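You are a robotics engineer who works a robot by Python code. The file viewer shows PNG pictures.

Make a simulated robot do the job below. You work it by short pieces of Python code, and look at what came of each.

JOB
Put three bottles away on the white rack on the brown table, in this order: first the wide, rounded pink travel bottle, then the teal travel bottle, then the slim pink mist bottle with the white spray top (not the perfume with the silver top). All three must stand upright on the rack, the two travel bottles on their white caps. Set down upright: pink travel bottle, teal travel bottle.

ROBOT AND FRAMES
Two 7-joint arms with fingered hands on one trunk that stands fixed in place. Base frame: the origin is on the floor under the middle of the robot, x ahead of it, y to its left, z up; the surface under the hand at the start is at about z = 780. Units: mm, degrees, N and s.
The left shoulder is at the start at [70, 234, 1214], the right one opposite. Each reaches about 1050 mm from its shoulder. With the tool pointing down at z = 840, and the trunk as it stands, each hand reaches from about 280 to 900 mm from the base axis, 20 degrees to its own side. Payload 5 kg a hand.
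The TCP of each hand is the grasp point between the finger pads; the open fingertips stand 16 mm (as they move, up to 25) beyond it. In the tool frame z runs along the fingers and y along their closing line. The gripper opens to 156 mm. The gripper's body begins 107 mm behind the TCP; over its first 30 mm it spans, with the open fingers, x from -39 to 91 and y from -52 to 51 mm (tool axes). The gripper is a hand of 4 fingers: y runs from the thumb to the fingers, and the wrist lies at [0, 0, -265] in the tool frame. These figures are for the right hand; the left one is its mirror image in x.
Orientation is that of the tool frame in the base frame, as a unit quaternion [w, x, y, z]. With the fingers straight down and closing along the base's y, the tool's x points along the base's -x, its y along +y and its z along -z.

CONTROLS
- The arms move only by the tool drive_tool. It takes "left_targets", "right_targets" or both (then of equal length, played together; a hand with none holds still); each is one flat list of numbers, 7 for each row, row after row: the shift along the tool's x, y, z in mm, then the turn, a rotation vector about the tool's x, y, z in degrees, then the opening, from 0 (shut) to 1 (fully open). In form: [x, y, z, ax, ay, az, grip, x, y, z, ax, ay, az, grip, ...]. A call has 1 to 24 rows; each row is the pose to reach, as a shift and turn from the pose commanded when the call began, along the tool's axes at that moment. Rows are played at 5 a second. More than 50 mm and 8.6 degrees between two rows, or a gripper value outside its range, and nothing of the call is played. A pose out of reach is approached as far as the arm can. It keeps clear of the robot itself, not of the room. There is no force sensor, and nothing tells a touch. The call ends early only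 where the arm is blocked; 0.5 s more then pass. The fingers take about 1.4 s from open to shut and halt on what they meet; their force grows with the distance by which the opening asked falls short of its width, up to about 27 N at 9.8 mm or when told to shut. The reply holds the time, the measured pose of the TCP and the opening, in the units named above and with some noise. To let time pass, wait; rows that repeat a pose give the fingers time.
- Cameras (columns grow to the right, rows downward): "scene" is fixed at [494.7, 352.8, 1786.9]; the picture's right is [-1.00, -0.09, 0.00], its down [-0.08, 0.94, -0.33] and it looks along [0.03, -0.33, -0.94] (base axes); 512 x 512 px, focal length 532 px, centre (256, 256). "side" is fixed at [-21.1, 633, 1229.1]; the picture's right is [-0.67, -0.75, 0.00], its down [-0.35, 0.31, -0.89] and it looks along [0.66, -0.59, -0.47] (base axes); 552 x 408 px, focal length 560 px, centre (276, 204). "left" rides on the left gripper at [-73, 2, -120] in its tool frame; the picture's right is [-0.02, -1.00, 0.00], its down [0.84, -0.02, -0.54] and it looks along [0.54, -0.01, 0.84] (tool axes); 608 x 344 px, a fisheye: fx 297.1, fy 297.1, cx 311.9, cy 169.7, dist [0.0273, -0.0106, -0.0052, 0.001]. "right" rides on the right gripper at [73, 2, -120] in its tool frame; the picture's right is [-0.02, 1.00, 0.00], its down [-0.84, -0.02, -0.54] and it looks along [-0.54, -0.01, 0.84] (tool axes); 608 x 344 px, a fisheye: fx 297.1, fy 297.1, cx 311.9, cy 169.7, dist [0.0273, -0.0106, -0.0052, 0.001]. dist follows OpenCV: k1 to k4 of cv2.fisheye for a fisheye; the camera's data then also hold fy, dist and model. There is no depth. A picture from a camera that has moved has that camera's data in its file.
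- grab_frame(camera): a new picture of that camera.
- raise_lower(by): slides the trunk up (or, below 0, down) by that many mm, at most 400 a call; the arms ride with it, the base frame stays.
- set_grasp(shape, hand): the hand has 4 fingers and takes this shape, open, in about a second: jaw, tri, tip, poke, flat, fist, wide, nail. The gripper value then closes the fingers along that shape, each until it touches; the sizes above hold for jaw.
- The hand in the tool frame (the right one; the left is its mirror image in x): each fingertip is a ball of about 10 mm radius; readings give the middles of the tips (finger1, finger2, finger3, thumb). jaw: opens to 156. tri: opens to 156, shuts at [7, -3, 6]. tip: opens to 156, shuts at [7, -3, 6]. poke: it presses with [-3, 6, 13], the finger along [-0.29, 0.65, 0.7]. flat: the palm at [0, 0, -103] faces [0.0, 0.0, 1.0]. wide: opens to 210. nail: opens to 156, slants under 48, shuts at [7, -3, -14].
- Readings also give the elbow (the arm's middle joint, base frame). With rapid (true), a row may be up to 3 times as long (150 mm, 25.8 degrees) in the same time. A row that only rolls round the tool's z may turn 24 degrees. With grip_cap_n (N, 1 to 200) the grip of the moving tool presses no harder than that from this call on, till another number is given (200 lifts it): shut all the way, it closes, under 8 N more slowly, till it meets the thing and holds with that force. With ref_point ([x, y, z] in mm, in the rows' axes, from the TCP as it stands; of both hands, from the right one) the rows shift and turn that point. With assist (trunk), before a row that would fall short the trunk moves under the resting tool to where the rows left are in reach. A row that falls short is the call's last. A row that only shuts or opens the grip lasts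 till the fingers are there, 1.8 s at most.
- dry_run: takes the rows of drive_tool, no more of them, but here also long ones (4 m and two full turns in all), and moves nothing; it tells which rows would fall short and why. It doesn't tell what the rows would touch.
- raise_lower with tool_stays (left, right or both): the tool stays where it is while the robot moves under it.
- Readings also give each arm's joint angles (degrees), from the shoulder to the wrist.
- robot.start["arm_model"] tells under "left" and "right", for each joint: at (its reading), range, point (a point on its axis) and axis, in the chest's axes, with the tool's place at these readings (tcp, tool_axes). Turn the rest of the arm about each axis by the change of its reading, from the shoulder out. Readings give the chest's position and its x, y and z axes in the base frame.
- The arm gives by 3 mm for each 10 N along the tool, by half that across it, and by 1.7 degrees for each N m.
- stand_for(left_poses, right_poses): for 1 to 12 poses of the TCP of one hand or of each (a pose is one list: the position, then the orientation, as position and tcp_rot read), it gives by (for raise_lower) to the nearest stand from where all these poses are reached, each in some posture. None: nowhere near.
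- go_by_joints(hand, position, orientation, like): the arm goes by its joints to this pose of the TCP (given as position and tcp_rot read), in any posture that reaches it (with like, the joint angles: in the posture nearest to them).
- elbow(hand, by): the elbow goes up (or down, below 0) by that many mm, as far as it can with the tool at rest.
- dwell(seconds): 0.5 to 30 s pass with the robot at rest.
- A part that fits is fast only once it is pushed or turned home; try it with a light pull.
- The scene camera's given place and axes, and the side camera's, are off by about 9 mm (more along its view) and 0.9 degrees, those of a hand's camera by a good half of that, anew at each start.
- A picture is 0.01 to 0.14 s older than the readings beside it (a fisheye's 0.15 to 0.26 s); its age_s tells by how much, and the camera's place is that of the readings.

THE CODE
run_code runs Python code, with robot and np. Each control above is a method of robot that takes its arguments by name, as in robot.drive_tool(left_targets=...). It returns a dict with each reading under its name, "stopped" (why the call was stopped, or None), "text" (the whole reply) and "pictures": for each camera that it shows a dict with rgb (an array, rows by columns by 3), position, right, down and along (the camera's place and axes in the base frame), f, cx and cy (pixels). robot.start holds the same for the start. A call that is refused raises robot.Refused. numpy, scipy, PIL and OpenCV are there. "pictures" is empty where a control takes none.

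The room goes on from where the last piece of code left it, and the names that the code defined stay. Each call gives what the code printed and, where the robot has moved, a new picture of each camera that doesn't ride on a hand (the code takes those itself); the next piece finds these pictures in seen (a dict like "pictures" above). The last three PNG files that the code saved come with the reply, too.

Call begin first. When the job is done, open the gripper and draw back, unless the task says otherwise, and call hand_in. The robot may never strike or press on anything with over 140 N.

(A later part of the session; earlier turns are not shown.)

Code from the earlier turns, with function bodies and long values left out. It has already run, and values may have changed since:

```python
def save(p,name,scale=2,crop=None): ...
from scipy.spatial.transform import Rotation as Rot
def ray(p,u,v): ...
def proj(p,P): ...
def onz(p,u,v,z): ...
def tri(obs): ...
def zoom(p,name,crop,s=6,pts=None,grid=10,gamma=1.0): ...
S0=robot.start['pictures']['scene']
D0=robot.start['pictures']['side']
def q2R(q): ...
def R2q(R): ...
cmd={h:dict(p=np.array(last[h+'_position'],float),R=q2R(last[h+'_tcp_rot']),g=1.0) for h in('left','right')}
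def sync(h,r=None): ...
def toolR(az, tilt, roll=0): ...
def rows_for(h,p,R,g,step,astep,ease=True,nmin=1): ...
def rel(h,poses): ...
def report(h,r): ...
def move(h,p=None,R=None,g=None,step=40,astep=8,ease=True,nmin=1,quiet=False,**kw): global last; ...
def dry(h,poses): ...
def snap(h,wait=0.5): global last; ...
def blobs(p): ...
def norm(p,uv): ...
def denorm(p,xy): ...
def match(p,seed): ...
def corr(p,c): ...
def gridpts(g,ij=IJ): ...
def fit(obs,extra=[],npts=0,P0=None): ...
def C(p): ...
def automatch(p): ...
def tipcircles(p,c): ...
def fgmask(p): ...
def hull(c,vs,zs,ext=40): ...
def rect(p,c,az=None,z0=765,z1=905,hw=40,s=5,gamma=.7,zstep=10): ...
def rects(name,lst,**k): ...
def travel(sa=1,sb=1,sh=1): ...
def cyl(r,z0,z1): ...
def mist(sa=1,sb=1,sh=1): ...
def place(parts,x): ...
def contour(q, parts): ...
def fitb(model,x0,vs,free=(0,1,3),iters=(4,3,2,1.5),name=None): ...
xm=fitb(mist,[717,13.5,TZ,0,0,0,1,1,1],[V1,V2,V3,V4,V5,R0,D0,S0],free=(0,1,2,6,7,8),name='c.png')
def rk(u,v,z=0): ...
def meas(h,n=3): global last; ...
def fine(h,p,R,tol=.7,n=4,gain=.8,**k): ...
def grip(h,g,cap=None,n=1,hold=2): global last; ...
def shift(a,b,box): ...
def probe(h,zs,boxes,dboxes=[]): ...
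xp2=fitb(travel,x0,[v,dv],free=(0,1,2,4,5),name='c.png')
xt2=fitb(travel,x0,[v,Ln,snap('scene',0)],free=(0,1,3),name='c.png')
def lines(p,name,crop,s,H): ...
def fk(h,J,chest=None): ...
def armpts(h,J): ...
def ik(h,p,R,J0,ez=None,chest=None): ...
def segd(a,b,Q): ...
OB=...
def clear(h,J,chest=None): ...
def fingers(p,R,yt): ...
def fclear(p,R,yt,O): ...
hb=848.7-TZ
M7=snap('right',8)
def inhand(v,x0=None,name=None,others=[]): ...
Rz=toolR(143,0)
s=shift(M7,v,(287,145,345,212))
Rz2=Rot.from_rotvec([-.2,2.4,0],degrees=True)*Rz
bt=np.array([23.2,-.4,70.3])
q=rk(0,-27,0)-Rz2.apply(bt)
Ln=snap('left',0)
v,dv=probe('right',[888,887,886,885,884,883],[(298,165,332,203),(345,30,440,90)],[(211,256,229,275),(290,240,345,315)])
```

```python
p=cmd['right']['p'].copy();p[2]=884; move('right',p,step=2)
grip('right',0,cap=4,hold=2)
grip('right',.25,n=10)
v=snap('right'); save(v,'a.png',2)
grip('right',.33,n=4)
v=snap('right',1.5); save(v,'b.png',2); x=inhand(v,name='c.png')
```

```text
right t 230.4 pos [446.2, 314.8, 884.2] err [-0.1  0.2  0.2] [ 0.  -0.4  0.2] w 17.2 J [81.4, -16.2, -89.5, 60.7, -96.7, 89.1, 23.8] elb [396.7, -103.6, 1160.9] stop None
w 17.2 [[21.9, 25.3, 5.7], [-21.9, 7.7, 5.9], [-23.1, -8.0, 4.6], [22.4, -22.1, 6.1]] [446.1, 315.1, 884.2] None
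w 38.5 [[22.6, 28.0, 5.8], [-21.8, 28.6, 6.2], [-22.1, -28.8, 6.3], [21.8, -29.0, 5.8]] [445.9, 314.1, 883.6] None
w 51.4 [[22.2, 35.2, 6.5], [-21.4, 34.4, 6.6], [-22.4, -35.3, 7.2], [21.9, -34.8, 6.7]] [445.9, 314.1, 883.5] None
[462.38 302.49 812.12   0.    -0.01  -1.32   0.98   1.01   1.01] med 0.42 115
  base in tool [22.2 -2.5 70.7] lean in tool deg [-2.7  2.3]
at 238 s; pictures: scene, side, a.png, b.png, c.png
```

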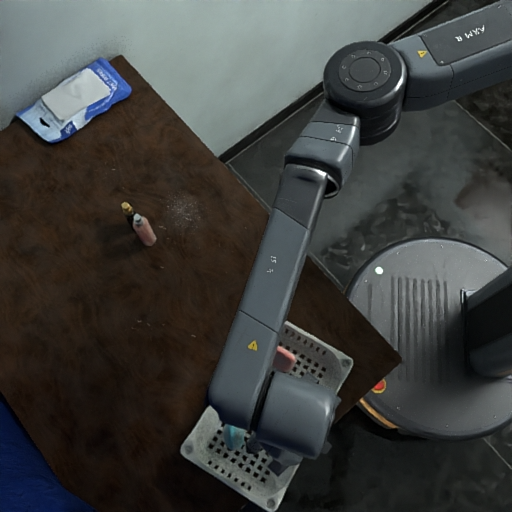

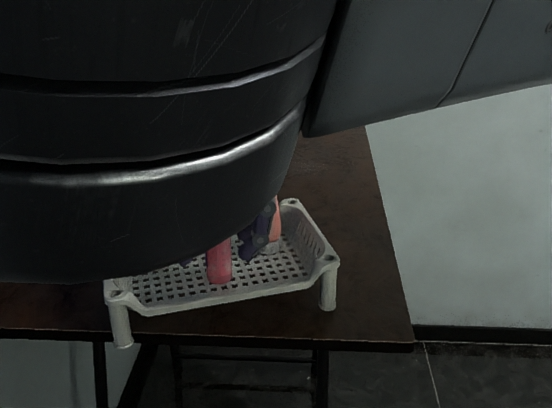

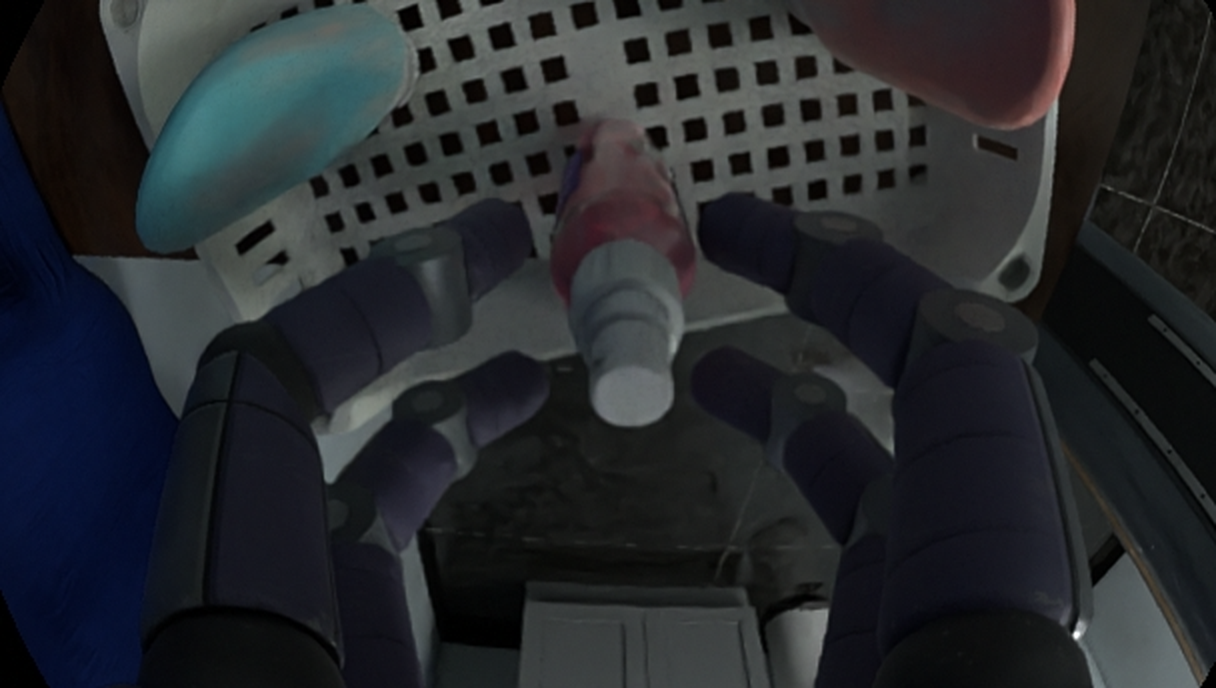

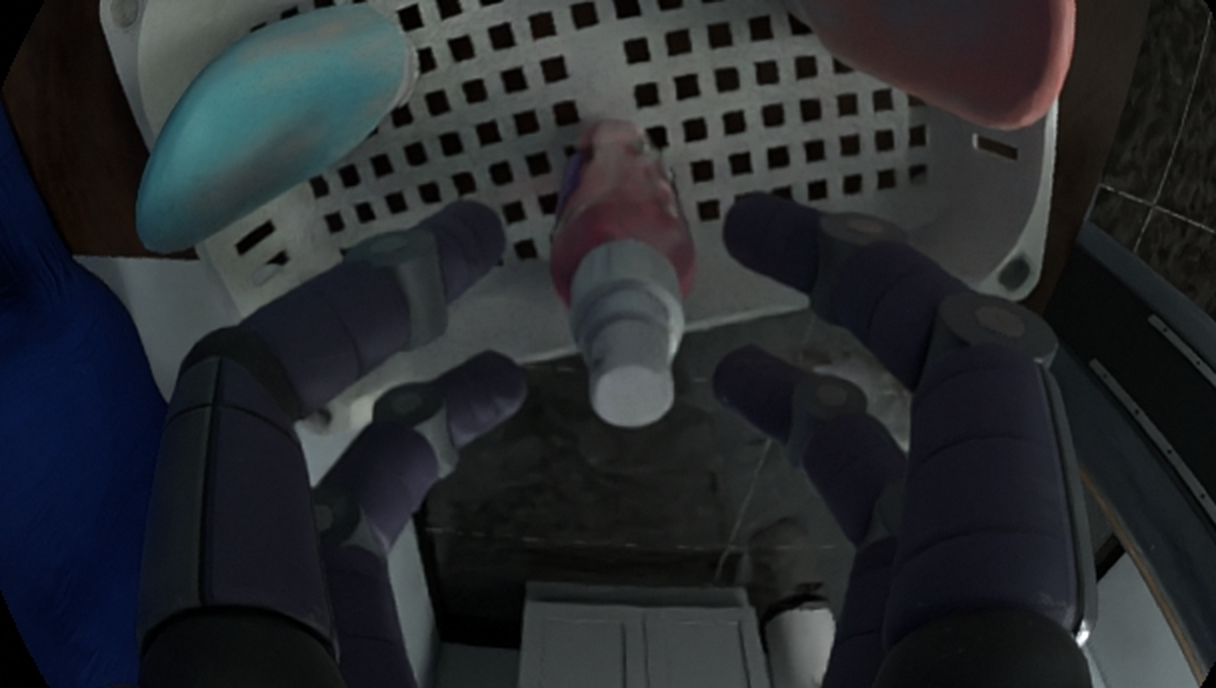

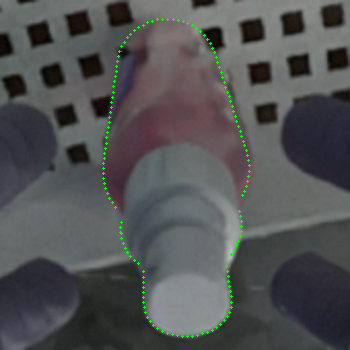

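```python
move('right',cmd['right']['p']+[0,0,130],step=12)
move('right',(580,120,1040),toolR(125,5))
grip('right',1,cap=200,hold=1)
F1=snap('right'); save(F1,'a.png',2)
move('right',(600,-100,1050),toolR(100,0))
move('left',(633,383,1104),toolR(20,0))
last=robot.dwell(seconds=5)
FD=snap('side',0);FS=snap('scene',0);FL=snap('left',0)
zoom(FD,'b.png',(90,120,360,360),4,grid=0,gamma=.8)
xm2=xm.copy();xm2[:3]=[462.4,302,813]
for nm,m,x0 in(('pink',travel,xp2),('teal',travel,xt2),('mist',mist,xm2)):
    print(nm,end=' '); fitb(m,x0,[F1,FD,FS],free=(0,1,2,4,5))
print('perfume/gold shift px',shift(S0,FS,(118,198,142,224)),'wipes',shift(S0,FS,(20,100,70,145)),'rack',shift(D0,FD,(290,240,345,315)))
```

```text
right t 242.1 pos [446.3, 315.3, 1013.3] err [-0.   0.7 -0.7] [-0.  -0.2  0. ] w 51.1 J [91.0, -17.0, -81.6, 60.2, -91.1, 98.1, 24.2] elb [395.2, -100.5, 1220.9] stop None
right t 244.5 pos [581.6, 119.7, 1040.0] err [ 1.6 -0.3  0. ] [ 0.  -0.2  0.2] w 51.1 J [90.0, 12.1, -77.6, 73.1, -89.3, 99.5, 26.2] elb [416.8, -277.4, 1216.3] stop None
w 155.6 [[22.6, 88.5, 6.0], [-22.4, 87.7, 6.0], [-22.8, -88.5, 5.8], [21.8, -87.7, 6.9]] [581.5, 119.8, 1039.9] None
right t 248.7 pos [598.8, -98.6, 1050.3] err [-1.2  1.4  0.3] [ 0.3 -0.2  0.3] w 155.6 J [89.8, 40.2, -75.9, 89.9, -90.1, 103.7, 39.4] elb [359.7, -434.3, 1213.5] stop None
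left t 251.9 pos [635.5, 381.8, 1103.7] err [ 2.5 -1.2 -0.3] [ 0.2  0.2 -0.1] w 155.9 J [83.6, 60.4, -60.6, 79.2, -98.3, 112.8, -53.9] elb [266.7, 526.2, 1210.5] stop None
pink [475.69 209.36 813.81 154.    -0.9   -1.44   1.     0.99   0.99] med 0.43 123
teal [540.64 340.06 814.63  99.36   1.23   0.54   0.97   0.98   0.99] med 0.28 134
mist [462.12 302.68 813.31   0.     0.18  -0.18   0.98   1.01   1.01] med 0.26 132
perfume/gold shift px [-0.05 -0.04] wipes [ 0.03 -0.01] rack [-0.13 -0.05]
at 257 s; pictures: scene, side, a.png, b.png
```

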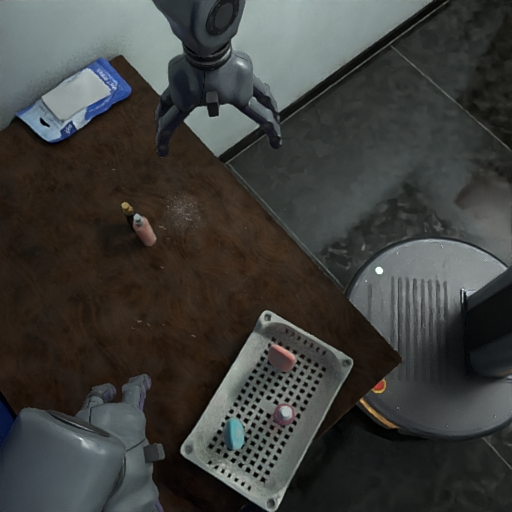

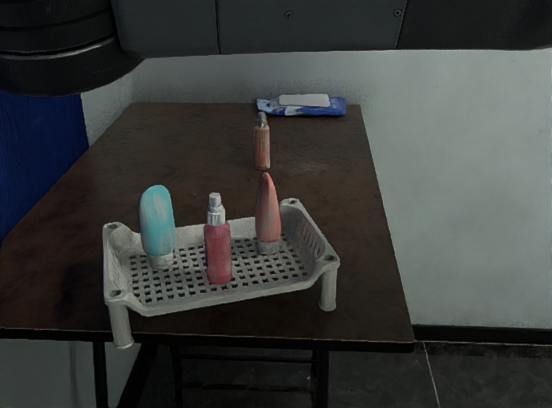

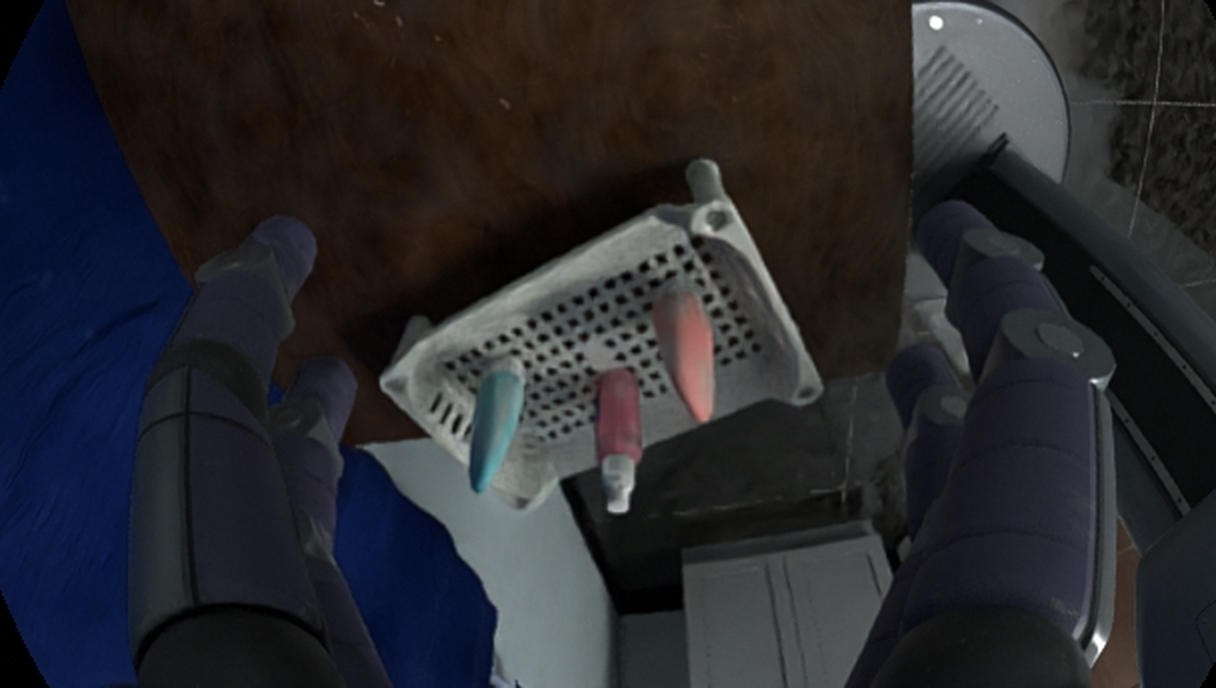

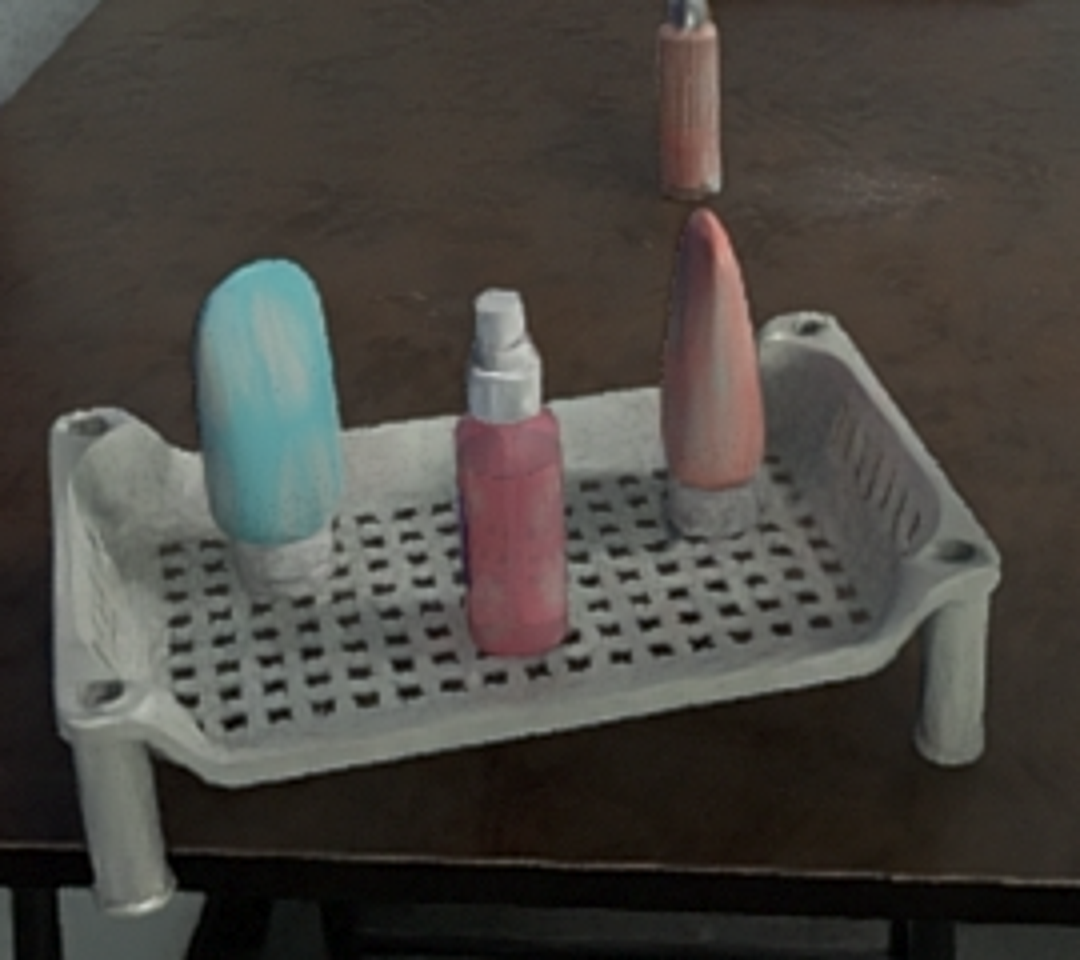

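Request:
hand_in()

```text
Handed in.
```

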